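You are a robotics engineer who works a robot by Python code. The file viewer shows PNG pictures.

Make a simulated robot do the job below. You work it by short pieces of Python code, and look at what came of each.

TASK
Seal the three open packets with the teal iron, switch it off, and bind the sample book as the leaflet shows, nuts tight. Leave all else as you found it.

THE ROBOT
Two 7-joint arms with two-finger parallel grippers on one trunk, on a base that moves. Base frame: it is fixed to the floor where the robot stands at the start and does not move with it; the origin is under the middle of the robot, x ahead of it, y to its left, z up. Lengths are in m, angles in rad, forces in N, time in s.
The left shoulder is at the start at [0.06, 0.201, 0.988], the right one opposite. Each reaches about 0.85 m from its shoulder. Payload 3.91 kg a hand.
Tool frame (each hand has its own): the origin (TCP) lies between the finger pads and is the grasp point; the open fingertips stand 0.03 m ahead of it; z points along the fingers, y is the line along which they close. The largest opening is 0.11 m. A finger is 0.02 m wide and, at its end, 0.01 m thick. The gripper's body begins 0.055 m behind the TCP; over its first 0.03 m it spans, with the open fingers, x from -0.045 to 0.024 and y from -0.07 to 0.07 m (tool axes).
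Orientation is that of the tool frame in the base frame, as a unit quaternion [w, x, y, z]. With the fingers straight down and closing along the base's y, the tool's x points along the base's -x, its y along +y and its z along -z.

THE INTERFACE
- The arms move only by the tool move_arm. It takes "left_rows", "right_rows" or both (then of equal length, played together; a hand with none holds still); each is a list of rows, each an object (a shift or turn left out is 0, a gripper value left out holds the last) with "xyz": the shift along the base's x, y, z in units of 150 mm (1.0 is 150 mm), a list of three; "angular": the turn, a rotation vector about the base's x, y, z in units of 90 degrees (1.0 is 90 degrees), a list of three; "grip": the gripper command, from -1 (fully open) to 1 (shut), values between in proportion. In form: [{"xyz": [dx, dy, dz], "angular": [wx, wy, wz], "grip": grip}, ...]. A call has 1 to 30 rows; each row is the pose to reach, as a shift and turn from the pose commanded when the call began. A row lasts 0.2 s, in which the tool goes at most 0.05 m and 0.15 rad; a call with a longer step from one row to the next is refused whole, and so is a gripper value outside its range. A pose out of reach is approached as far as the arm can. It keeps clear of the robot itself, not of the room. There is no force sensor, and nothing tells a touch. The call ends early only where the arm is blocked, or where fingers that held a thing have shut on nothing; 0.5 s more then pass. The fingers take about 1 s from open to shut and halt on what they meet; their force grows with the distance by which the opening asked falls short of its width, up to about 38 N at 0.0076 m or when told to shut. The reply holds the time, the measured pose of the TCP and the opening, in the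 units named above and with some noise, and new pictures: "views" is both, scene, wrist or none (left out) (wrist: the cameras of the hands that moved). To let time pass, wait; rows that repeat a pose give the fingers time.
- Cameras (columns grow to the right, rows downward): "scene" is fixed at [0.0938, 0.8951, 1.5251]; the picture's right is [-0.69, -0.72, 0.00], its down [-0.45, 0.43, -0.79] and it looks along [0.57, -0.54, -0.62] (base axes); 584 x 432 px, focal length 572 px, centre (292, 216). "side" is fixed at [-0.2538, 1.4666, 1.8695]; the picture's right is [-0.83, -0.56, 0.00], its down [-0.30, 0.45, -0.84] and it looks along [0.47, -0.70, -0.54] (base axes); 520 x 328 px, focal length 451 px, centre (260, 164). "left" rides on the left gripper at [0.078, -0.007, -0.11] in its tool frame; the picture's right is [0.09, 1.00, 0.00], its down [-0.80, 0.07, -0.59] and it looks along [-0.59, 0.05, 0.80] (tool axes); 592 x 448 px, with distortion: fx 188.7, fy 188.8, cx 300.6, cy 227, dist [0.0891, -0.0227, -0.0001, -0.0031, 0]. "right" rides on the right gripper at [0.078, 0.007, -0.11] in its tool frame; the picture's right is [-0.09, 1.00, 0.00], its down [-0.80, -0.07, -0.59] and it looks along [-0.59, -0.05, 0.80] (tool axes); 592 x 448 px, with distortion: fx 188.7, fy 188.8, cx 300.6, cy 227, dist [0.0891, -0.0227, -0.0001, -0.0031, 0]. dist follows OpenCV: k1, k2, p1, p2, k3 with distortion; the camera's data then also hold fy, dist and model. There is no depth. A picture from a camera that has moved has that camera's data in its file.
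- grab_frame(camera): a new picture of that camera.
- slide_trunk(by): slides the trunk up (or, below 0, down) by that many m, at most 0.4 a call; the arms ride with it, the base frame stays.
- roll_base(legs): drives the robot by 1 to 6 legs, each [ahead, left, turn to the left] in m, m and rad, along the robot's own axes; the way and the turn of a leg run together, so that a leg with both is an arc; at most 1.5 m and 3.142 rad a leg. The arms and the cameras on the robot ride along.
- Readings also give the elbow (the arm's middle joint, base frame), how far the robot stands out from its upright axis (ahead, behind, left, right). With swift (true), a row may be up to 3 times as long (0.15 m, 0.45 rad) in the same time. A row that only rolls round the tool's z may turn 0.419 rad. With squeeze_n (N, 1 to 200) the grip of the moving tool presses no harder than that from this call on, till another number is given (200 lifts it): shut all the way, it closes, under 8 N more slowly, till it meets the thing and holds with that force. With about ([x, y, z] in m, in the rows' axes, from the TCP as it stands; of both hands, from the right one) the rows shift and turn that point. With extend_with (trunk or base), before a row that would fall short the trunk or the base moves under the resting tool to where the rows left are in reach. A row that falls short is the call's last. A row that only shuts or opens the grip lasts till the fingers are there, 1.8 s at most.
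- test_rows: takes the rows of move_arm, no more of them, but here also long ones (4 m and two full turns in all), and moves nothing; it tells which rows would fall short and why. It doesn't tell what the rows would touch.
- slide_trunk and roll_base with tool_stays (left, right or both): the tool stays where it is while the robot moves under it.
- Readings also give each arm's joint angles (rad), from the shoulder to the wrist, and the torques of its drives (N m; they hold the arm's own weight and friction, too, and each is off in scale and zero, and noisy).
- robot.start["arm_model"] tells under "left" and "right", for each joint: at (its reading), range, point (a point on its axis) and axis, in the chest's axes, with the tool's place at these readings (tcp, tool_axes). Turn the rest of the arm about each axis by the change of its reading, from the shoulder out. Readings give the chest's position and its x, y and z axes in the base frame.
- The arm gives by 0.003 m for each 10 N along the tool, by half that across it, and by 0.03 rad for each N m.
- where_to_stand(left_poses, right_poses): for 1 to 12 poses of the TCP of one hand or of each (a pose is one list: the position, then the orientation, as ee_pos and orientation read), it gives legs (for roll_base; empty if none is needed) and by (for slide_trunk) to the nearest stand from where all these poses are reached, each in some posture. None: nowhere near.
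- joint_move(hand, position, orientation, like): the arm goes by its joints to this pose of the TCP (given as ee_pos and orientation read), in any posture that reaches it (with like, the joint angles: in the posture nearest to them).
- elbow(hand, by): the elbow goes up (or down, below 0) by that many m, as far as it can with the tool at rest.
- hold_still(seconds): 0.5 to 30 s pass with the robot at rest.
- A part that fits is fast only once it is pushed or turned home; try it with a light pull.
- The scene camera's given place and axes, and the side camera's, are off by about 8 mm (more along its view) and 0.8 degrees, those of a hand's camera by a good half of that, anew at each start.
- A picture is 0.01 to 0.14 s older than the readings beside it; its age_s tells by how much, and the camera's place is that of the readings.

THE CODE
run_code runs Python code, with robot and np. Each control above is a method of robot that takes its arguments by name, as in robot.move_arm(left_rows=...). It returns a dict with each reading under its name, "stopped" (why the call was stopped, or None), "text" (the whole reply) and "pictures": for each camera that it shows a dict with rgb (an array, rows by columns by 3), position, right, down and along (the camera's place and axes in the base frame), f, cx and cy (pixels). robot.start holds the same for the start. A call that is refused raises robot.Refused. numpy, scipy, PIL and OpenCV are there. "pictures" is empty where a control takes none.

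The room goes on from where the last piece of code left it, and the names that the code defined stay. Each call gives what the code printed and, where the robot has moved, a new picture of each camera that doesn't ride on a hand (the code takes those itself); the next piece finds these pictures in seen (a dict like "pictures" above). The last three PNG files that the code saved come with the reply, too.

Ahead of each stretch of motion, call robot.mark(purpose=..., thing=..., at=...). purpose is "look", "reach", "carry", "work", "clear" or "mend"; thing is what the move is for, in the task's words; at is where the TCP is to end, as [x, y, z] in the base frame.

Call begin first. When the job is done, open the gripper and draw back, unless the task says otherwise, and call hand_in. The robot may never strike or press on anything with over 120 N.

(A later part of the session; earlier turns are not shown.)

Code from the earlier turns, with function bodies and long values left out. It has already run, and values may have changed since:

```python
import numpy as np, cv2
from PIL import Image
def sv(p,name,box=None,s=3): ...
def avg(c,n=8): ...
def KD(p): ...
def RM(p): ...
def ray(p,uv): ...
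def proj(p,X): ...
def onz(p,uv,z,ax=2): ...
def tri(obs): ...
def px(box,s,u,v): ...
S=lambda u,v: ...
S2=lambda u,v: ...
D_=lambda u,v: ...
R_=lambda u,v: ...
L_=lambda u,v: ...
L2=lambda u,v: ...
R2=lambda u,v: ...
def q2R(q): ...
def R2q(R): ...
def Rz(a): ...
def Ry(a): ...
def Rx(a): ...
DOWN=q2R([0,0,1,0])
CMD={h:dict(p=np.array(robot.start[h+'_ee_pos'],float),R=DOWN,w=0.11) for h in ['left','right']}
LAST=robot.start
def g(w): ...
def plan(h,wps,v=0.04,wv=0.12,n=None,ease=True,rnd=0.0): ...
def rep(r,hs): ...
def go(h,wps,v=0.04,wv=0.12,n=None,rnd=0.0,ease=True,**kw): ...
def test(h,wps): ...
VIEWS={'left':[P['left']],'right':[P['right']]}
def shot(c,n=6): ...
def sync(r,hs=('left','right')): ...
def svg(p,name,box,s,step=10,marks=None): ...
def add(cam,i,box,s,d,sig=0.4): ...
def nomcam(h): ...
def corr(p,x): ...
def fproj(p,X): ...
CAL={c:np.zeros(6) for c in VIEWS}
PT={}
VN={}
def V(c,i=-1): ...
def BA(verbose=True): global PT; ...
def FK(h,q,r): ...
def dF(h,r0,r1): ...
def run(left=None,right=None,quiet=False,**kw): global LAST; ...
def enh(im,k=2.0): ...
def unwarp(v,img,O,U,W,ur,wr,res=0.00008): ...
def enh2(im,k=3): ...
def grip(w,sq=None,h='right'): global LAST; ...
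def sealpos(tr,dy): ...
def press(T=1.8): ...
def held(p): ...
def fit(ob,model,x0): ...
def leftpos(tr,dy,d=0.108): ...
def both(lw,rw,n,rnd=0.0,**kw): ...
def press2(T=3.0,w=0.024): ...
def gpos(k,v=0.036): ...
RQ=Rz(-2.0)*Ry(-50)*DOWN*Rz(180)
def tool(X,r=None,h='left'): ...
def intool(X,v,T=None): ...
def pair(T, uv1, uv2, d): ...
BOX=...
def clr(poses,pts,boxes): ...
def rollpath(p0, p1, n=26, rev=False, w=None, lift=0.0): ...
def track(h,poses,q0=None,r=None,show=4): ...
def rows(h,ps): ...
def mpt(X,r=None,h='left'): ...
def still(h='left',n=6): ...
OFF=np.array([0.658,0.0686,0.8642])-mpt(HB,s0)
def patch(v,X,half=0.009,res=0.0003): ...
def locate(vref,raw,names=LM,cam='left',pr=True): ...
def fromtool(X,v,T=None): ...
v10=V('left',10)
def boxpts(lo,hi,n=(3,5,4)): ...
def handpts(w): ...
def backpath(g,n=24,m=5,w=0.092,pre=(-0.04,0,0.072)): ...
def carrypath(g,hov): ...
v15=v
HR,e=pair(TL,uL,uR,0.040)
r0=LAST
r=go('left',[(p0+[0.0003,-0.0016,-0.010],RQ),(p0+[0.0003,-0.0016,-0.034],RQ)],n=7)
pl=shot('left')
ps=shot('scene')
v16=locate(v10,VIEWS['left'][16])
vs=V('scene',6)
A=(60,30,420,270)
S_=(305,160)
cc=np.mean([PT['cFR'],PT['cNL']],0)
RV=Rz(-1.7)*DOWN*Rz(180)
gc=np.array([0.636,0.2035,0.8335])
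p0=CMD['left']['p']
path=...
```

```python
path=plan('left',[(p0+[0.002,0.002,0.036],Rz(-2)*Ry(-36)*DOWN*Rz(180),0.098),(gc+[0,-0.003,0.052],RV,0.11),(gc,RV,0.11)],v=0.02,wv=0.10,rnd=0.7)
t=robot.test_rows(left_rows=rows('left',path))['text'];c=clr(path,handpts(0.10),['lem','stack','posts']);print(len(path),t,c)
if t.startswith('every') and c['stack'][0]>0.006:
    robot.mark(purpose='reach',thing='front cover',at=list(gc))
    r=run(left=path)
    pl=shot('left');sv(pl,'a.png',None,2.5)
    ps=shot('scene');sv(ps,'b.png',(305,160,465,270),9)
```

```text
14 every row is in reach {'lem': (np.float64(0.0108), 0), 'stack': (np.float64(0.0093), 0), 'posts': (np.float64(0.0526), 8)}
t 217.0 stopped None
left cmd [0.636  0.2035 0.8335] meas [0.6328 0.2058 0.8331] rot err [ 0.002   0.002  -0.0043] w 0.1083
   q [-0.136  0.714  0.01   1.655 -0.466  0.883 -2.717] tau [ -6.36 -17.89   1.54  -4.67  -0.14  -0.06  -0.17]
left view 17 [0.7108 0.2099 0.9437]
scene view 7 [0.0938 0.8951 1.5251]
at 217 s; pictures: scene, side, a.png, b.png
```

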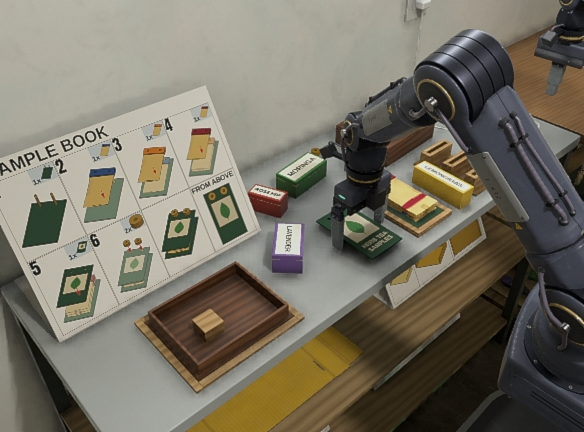

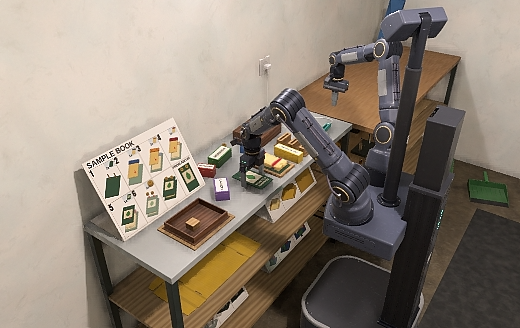

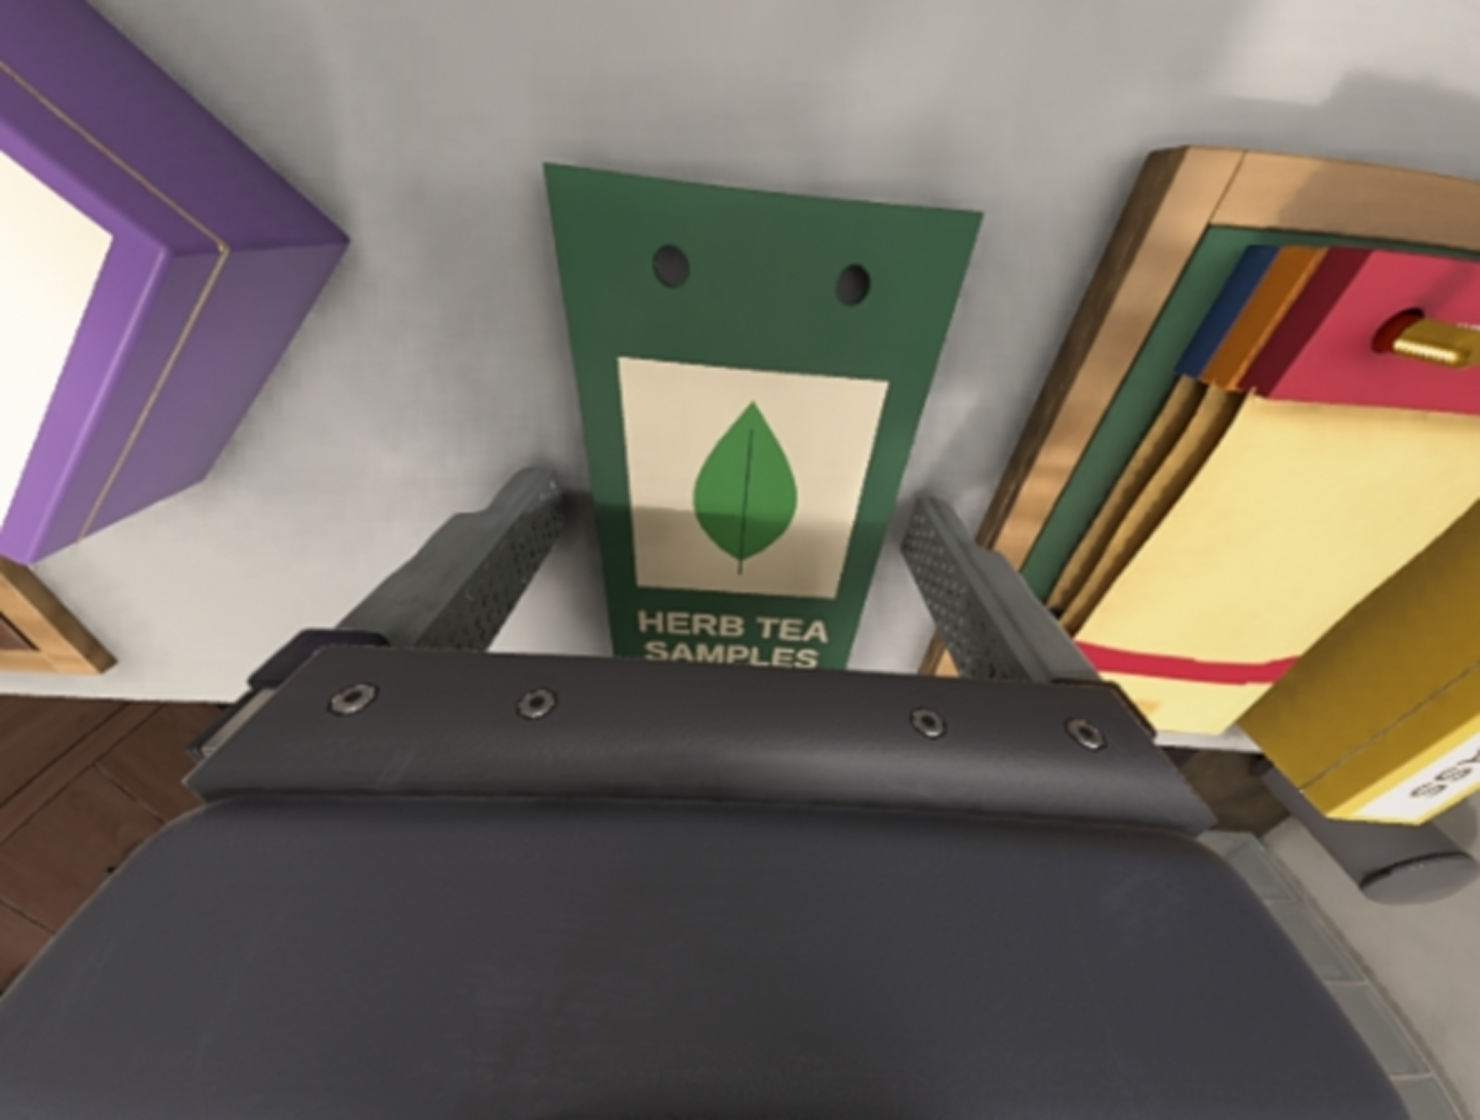

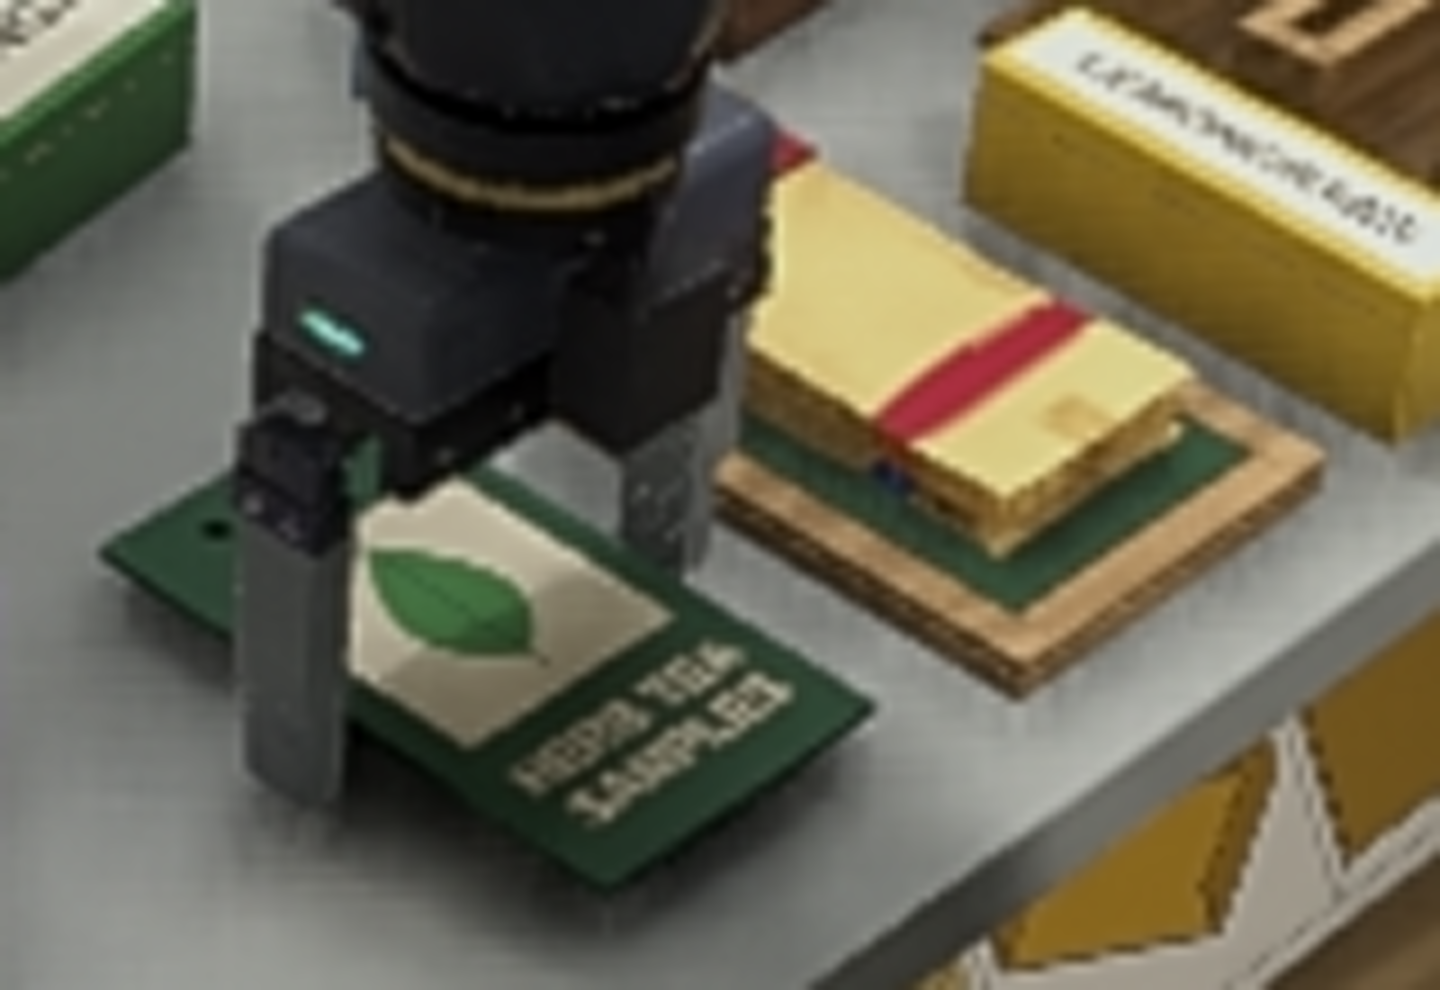

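```python
add('left',17,(0,0),2.5,dict(hL=(671,266),hR=(852,285),cFR=(983,212),wFL=(618,357),wFR=(888,382),wNL=(637,585),wNR=(835,599),bFL=(1187,145)))
r=grip(0.078,10,'left')
assert abs(r['left_gripper_width']-0.087)<0.004
RV2=Rz(-1.9)*DOWN*Rz(180)
hov=gc+[-0.0037,-0.136,0.050]
path=plan('left',[(gc+[0,0,0.04],RV),(gc+[-0.001,-0.03,0.06],RV),(hov+[0,0.02,0.008],RV2),(hov,RV2)],v=0.02,rnd=0.6)
t=robot.test_rows(left_rows=rows('left',path))['text'];print(len(path),t,clr(path,np.vstack([handpts(0.087),boxpts([-.078,-.044,.018],[.078,.044,.022],(20,12,2))]),['lem','stack','posts']))
robot.mark(purpose='carry',thing='front cover',at=list(hov-[0,0,0.02]))
r=run(left=path)
pl=shot('left');sv(pl,'a.png',None,2.5)
ps=shot('scene');sv(ps,'b.png',(345,140,465,240),9)
sv(pl,'c.png',(245,75,365,145),10)
```

```text
grip 0.078 10 -> 0.0875 t 219.4
11 every row is in reach {'lem': (np.float64(0.0188), 10), 'stack': (np.float64(0.0187), 10), 'posts': (np.float64(0.0095), 10)}
t 222.2 stopped None
left cmd [0.6323 0.0675 0.8835] meas [0.6302 0.0675 0.8842] rot err [ 0.0041  0.0039 -0.0028] w 0.0875
   q [-0.407  0.805  0.066  1.473 -0.415  1.07  -2.485] tau [ -6.4  -19.42   1.77  -5.16  -0.07  -0.06  -0.18]
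left view 18 [0.7106 0.0728 0.9929]
scene view 8 [0.0938 0.8951 1.5251]
at 222 s; pictures: scene, side, a.png, b.png, c.png
```

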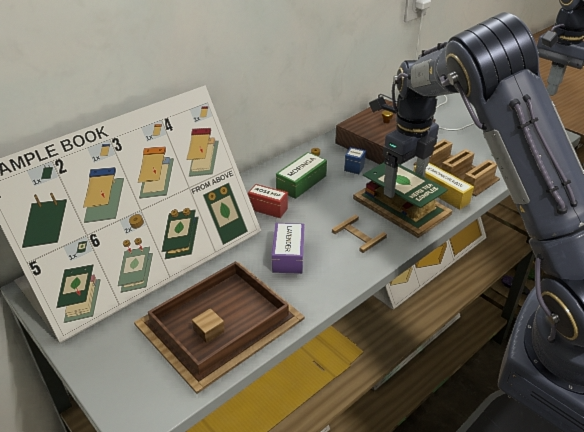

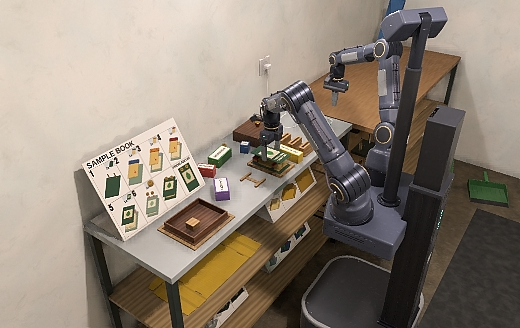

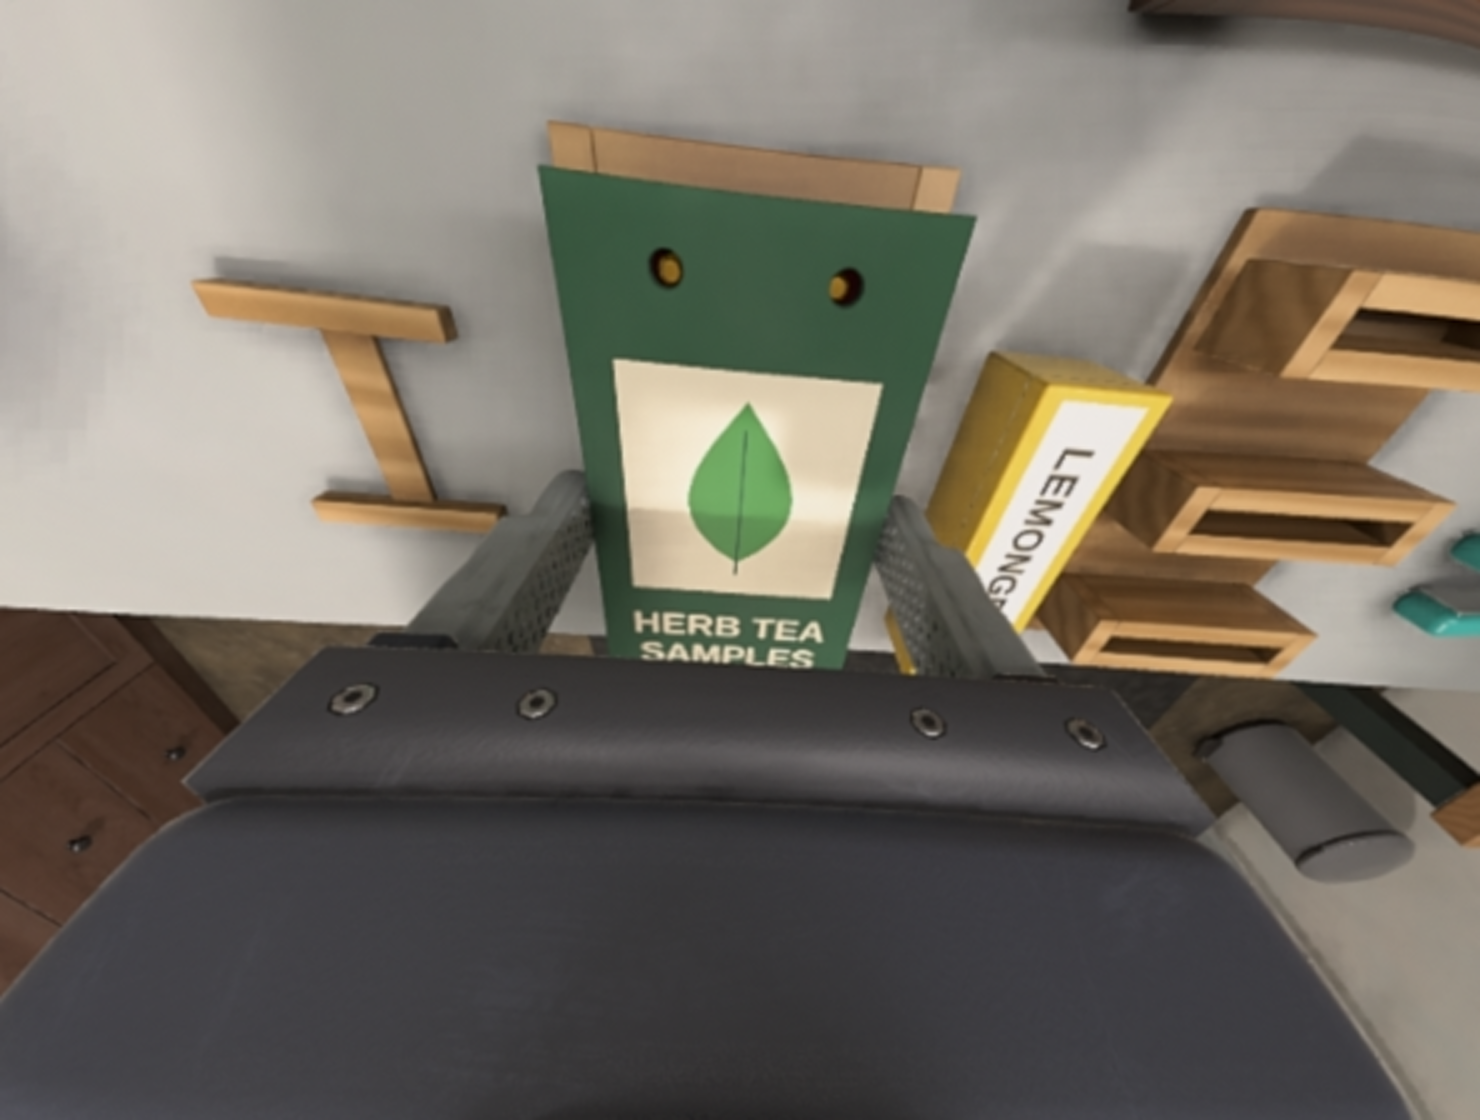

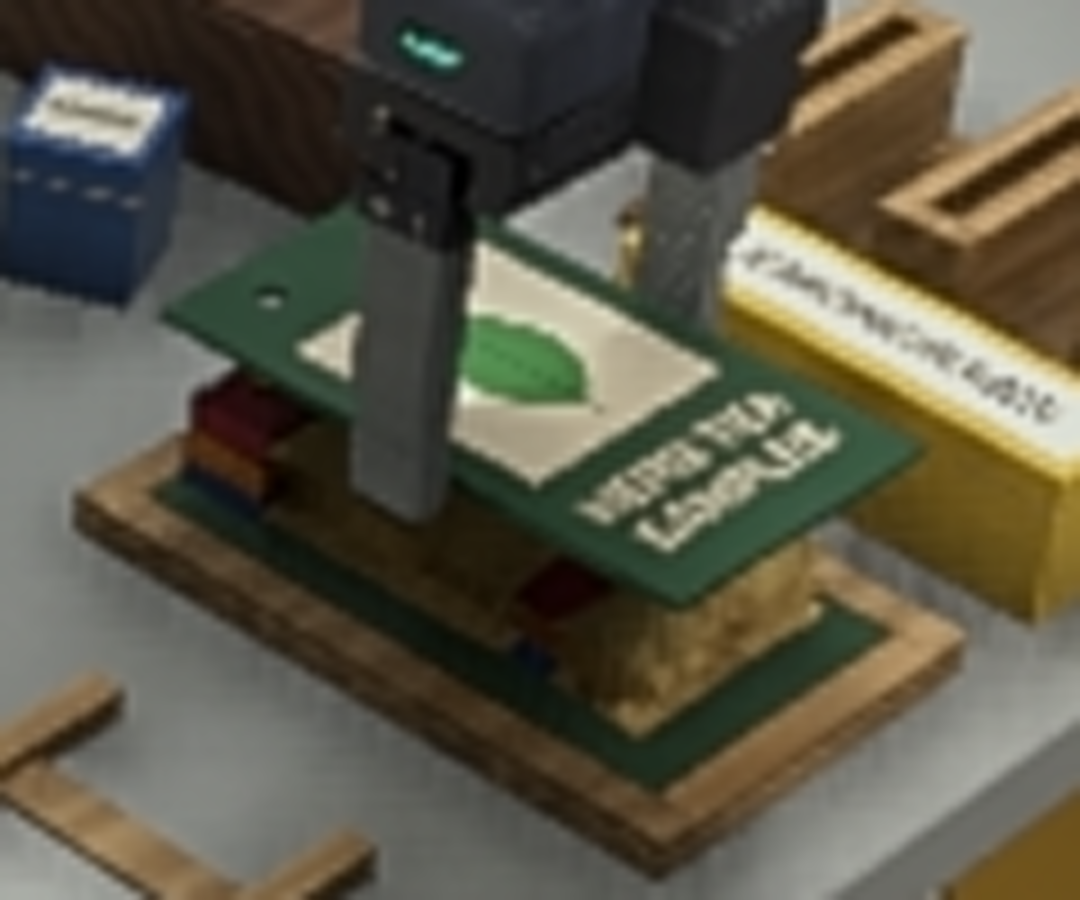

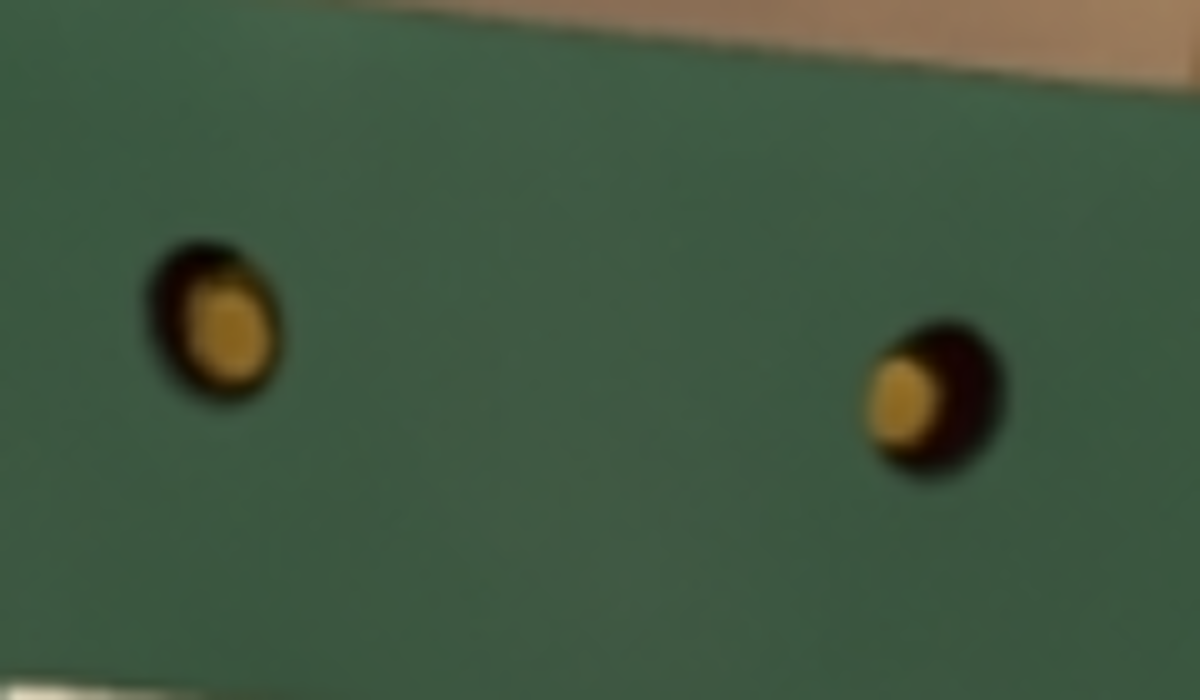

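```python
C2=(245,75,365,145)
add('left',18,C2,10,dict(tL=(229,333),tR=(901,402)))
add('left',18,(0,0),2.5,dict(bFL=(547,120),lFL=(1063,401),lFR=(1148,408),boxNLb=(1129,12)))
BA(['tL','tR','hL','hR','bFL'])
TL=corr(nomcam('left'),CAL['left'])
v=V('left',18);print(VN[('left',18)],VN[('left',17)])
HC,e=pair(TL,px(C2,10,213,323),px(C2,10,936,399),0.040);print(HC,e,fromtool(HC,v))
zc=fromtool(HC,v)[0,2]
print(onz(v,px(C2,10,213,323),zc),onz(v,px(C2,10,936,399),zc))
print(onz(v,px(C2,10,229,333),0.8535),onz(v,px(C2,10,901,402),0.8535))
```

```text
screws,tips [ 0.0237  0.0454  0.0249 -0.0666  0.0095  0.0559  0.0279]
left [-0.0062 -0.0029 -0.002   0.0037  0.0001  0.0062] +- [0.0014 0.001  0.0011 0.0001 0.0005 0.0006]
right [-0.0028  0.0055  0.0057  0.0047 -0.0026 -0.    ] +- [0.0017 0.0014 0.0012 0.0003 0.0005 0.0006]
scene [ 0.0045 -0.007  -0.0001 -0.0114 -0.006  -0.0095] +- [0.0027 0.0021 0.0015 0.0024 0.0031 0.0029]
side [ 0.0016 -0.0049  0.0015 -0.0043  0.001  -0.0002] +- [0.0035 0.0037 0.0049 0.0073 0.007  0.0066]
{('left', 0): 0.25, ('left', 1): 0.34, ('left', 7): 0.27, ('left', 8): 0.16, ('left', 10): 0.33, ('left', 17): 0.2, ('left', 18): 0.21, ('right', 0): 0.45, ('right', 1): 0.31, ('right', 2): 0.14, ('right', 3): 0.15, ('right', 13): 0.44, ('right', 14): 0.32, ('scene', 0): 0.34, ('scene', 2): 0.15, ('side', 0): 0.32, 'left': 0.23, 'right': 0.24}
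  out ('left', 1) rTR [-1.1248  0.7103]
  out ('left', 1) sNL [-1.1047 -0.087 ]
  out ('right', 0) wc [-1.2489  1.0907]
  out ('right', 1) rTR [-1.5851 -0.3804]
  out ('right', 13) rTR [-0.3089 -1.2753]
  out ('scene', 0) lNL [0.2504 1.596 ]
hR [0.6958 0.1826 0.8145] [0.0005 0.0004 0.0008]
hL [0.697  0.2226 0.8146] [0.0005 0.0005 0.0008]
bFL [0.7198 0.1228 0.8125] [0.0005 0.0004 0.0008]
tL [0.6936 0.0876 0.8529] [0.0005 0.0004 0.0008]
tR [0.6925 0.0471 0.853 ] [0.0005 0.0004 0.0008]
[ 0.0004 -0.0012 -0.0005  0.0003  0.0009 -0.0005] [-0.0002 -0.0001  0.0008  0.0001 -0.0005  0.0002]
[ 0.0634 -0.0002  0.0191] [ 0.02 -0.14 -0.01  0.15] [[0.6945 0.0668 0.8645]]
[0.6951 0.0868 0.8645] [0.6939 0.0468 0.8645]
[0.6937 0.0875 0.8535] [0.6925 0.047  0.8535]
at 222 s; pictures: none, as the robot has not moved
```

```python
p0=CMD['left']['p'].copy();r0=LAST
r=go('left',[(p0+[-0.0013,0.0003,-0.006],RV2),(p0+[-0.0013,0.0003,-0.021],RV2)],n=5)
print(dF('left',r0,r),mpt(HC)-mpt(HC,r0))
pl=shot('left');sv(pl,'a.png',(180,30,430,270),4)
ps=avg('scene');sv(ps,'b.png',(345,140,465,240),9)
```

```text
t 223.4 stopped None
left cmd [0.631  0.0678 0.8625] meas [0.6277 0.0695 0.8626] rot err [ 0.      0.002  -0.0008] w 0.0876
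   q [-0.398  0.831  0.061  1.504 -0.429  1.009 -2.471] tau [ -5.9  -18.08   1.24  -4.71  -0.2   -0.05  -0.12]
[ 0.7221  0.0651 -3.1775] [-0.0025  0.002  -0.0215]
left view 19 [0.7082 0.0735 0.9734]
at 223 s; pictures: scene, side, a.png, b.png
```

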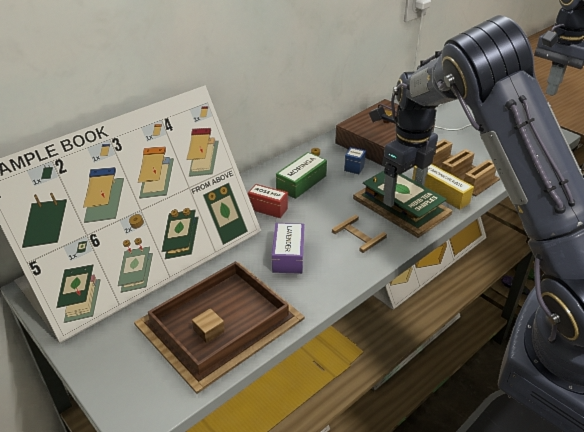

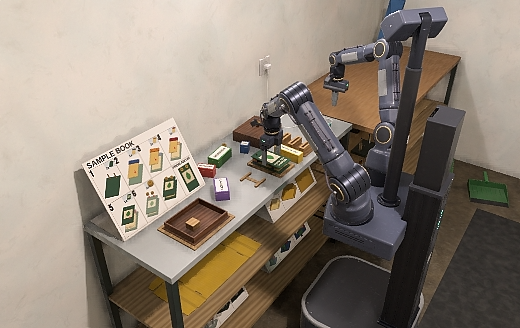

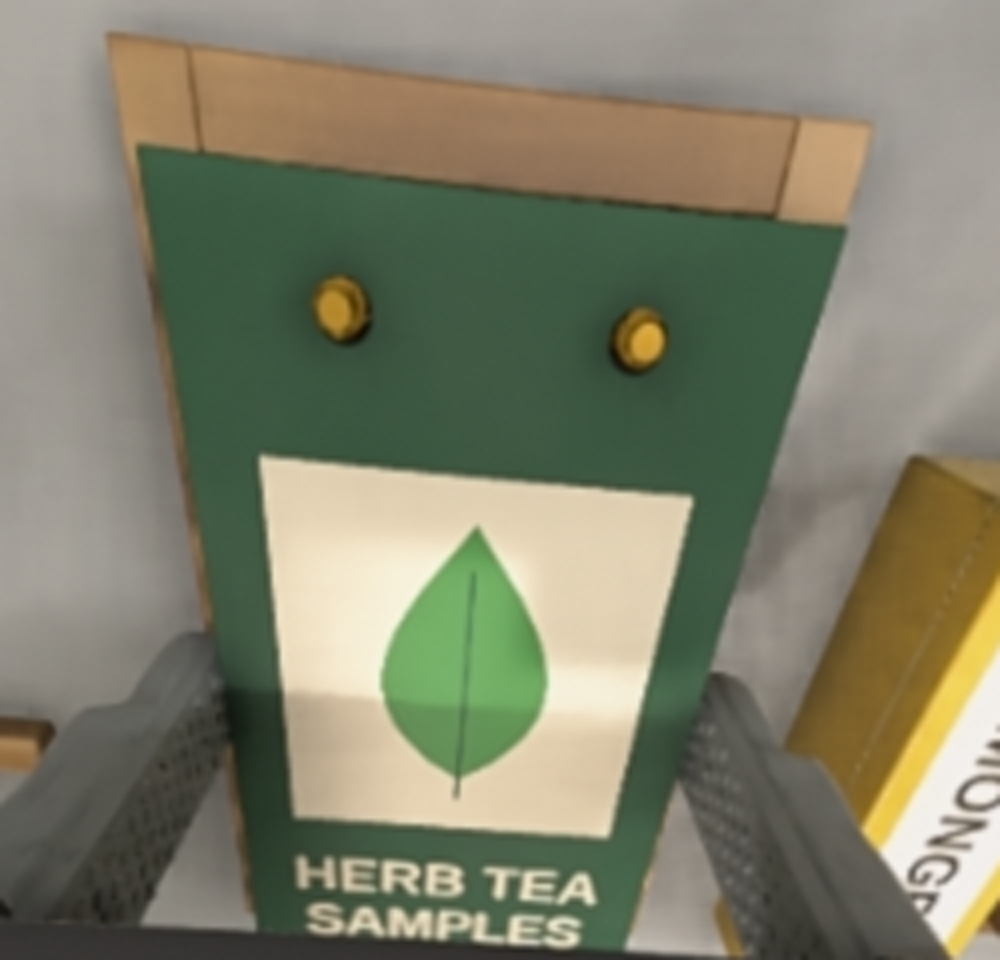

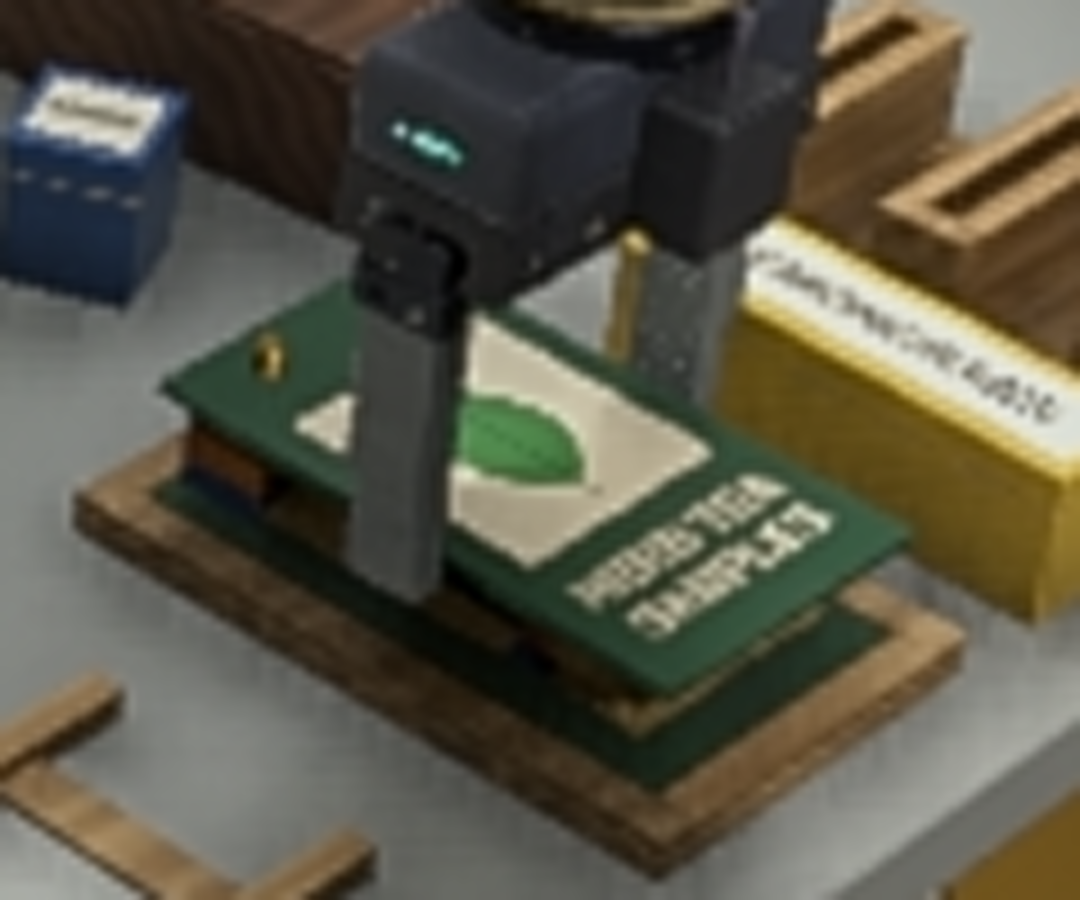

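```python
robot.mark(purpose='clear',thing='front cover',at=list(CMD['left']['p']))
grip(0.103,None,'left')
pl=shot('left');ps=shot('scene')
ims=[svg(pl,None,(180,30,430,270),3),cv2.resize(svg(ps,None,(345,140,465,240),6),(864,720))]
Image.fromarray(np.hstack(ims)).save('a.png')
def crops(X,lst,h=20,s=9):
    ims=[];info=[]
    for c_,i in lst:
        v=V(c_,i);c=np.round(fproj(v,np.array(X))[0]).astype(int);H,W=v['rgb'].shape[:2]
        c=np.clip(c,[h,h],[W-h,H-h]);box=(int(c[0]-h),int(c[1]-h),int(c[0]+h),int(c[1]+h))
        im=svg(v,None,box,s);cv2.putText(im,f'{c_}{i}',(4,16),0,0.55,(255,0,255),1);ims.append(im);info.append((c_,i,box))
    while len(ims)%4: ims.append(ims[0]*0)
    return np.vstack([np.hstack(ims[i:i+4]) for i in range(0,len(ims),4)]),info
im,I1=crops([0.8995,0.053,0.813],[('scene',0),('left',7),('left',9),('left',12),('left',13),('left',15),('right',0),('right',1)]);Image.fromarray(im).save('b.png')
im,I2=crops([0.92,0.28,0.813],[('side',0),('left',7),('left',9),('left',12),('left',13),('left',15),('right',0),('right',1)]);Image.fromarray(im).save('c.png')
print(I1,I2)
```

```text
grip 0.103 None -> 0.1032 t 224.2
left view 20 [0.7072 0.0737 0.972 ]
scene view 9 [0.0938 0.8951 1.5251]
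[('scene', 0, (295, 130, 335, 170)), ('left', 7, (342, 172, 382, 212)), ('left', 9, (351, 165, 391, 205)), ('left', 12, (367, 184, 407, 224)), ('left', 13, (290, 0, 330, 40)), ('left', 15, (292, 0, 332, 40)), ('right', 0, (445, 316, 485, 356)), ('right', 1, (444, 292, 484, 332))] [('side', 0, (168, 145, 208, 185)), ('left', 7, (422, 180, 462, 220)), ('left', 9, (440, 174, 480, 214)), ('left', 12, (474, 193, 514, 233)), ('left', 13, (117, 0, 157, 40)), ('left', 15, (116, 0, 156, 40)), ('right', 0, (524, 318, 564, 358)), ('right', 1, (535, 294, 575, 334))]
at 224 s; pictures: scene, side, a.png, b.png, c.png
```

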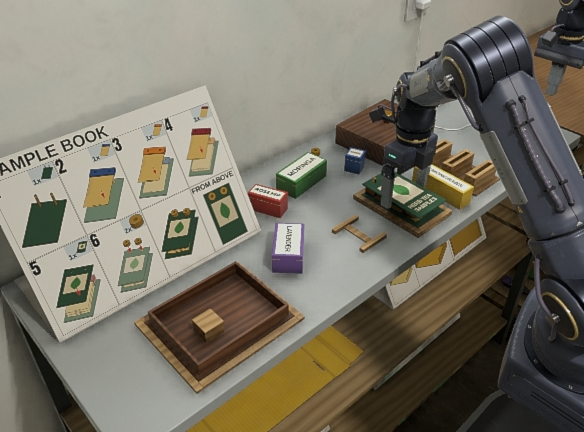

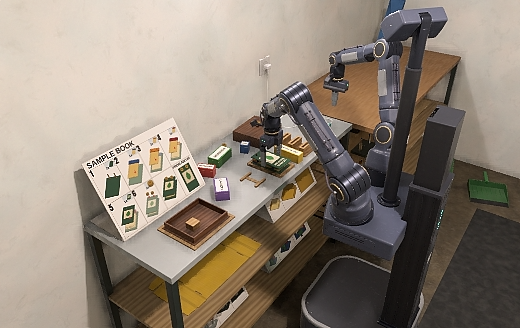

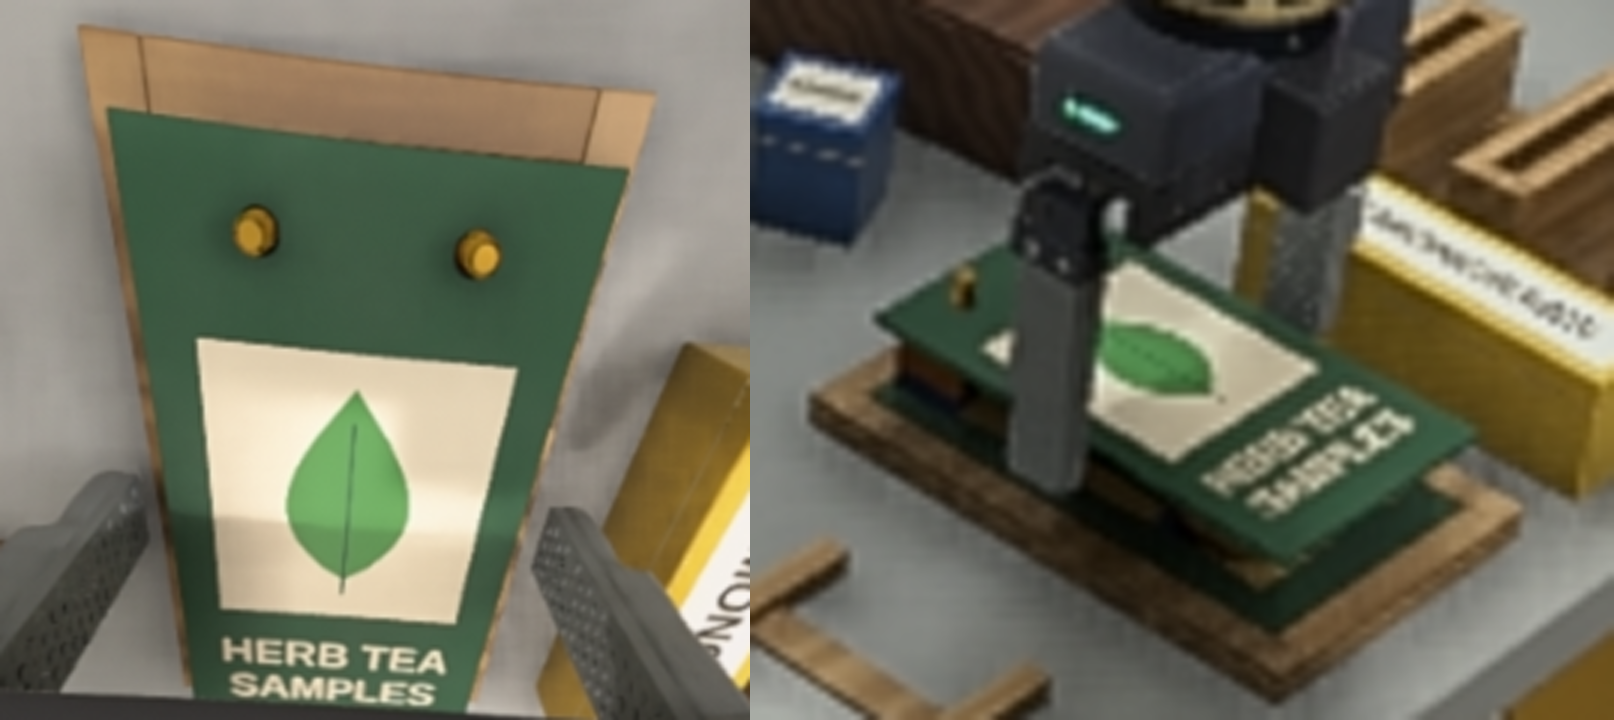

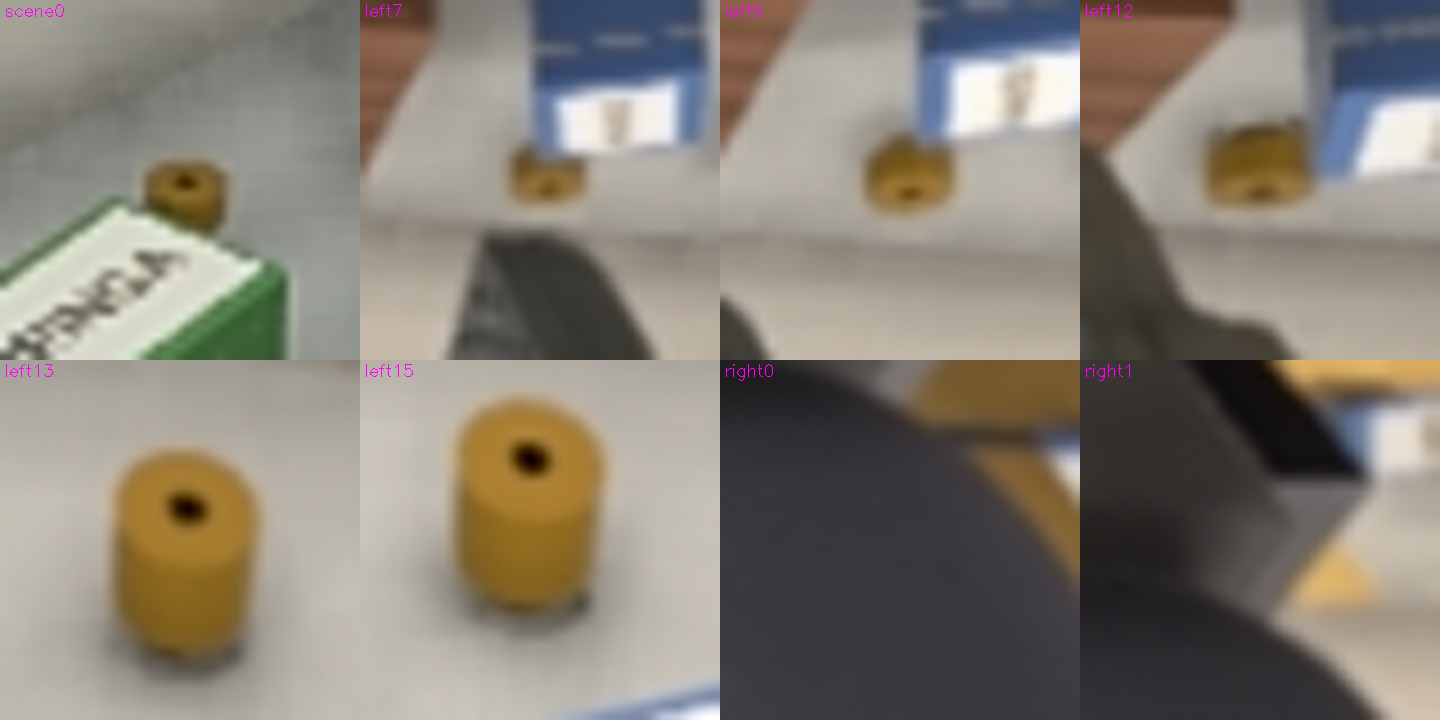

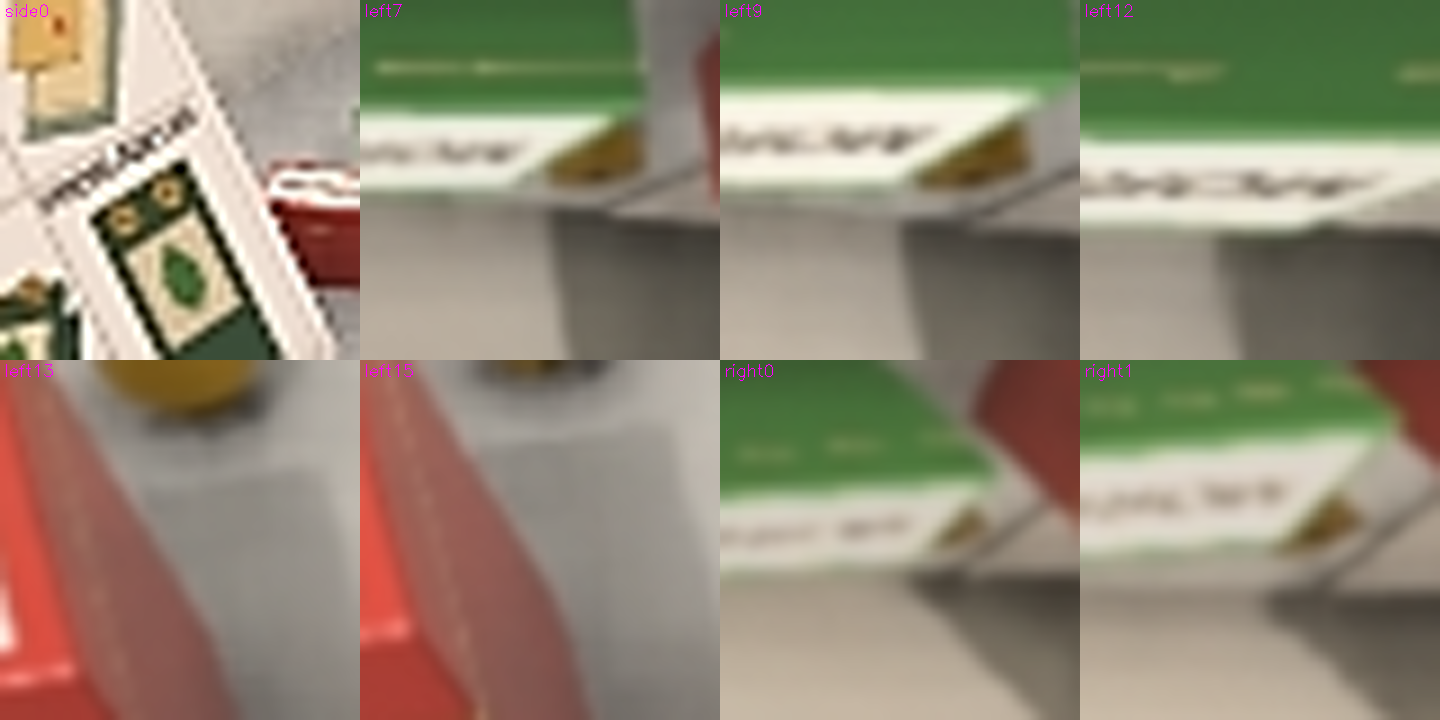

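```python
def cell(I,j,u,v,s=9):
    c_,i,box=I[j];return c_,i,box,(u-360*(j%4),v-360*(j//4))
v13=locate(v10,VIEWS['left'][13]);VV={('left',13):v13,('left',15):v15}
def VX(c,i): return VV.get((c,i)) or V(c,i)
def ob(I,j,u,v):
    c_,i,box,uv=cell(I,j,u,v);return (VX(c_,i),px(box,9,*uv))
N1,e=tri([ob(I1,0,185,181),ob(I1,1,548,188),ob(I1,2,909,192),ob(I1,3,1261,191),ob(I1,4,187,508),ob(I1,5,531,458)]);print('N1',N1,e)
a=onz(*ob(I1,4,115,503),N1[2]);b=onz(*ob(I1,4,259,516),N1[2]);print('dia',np.linalg.norm(a-b))
print('N1 near bottom',onz(*ob(I1,4,183,658),0.8))
print('N2 near bottom',onz(*ob(I2,4,192,413),0.8))
print('N2 top',onz(*ob(I2,1,605,172),N1[2]),onz(*ob(I2,2,980,170),N1[2]))
vs=V('scene',0)
sv(vs,'a.png',(150,60,450,280),5)
sv(V('left',9),'b.png',(330,130,592,320),5)
sv(v13,'c.png',(0,0,400,160),4)
```

```text
located on 7 marks, rms px 0.1 [-0.0007  0.0027 -0.0009 -0.0003 -0.0002 -0.0001]
N1 [0.8997 0.0536 0.8146] [ 0.1 -0.2  0.1 -0.1 -0.4 -0.1  0.1 -0.   0.   0.1 -0.2 -0.1]
dia 0.022140730735301456
N1 near bottom [0.8946 0.0526 0.8   ]
N2 near bottom [0.9062 0.2868 0.8   ]
N2 top [0.9087 0.2882 0.8146] [0.9074 0.2876 0.8146]
at 224 s; pictures: a.png, b.png, c.png
```

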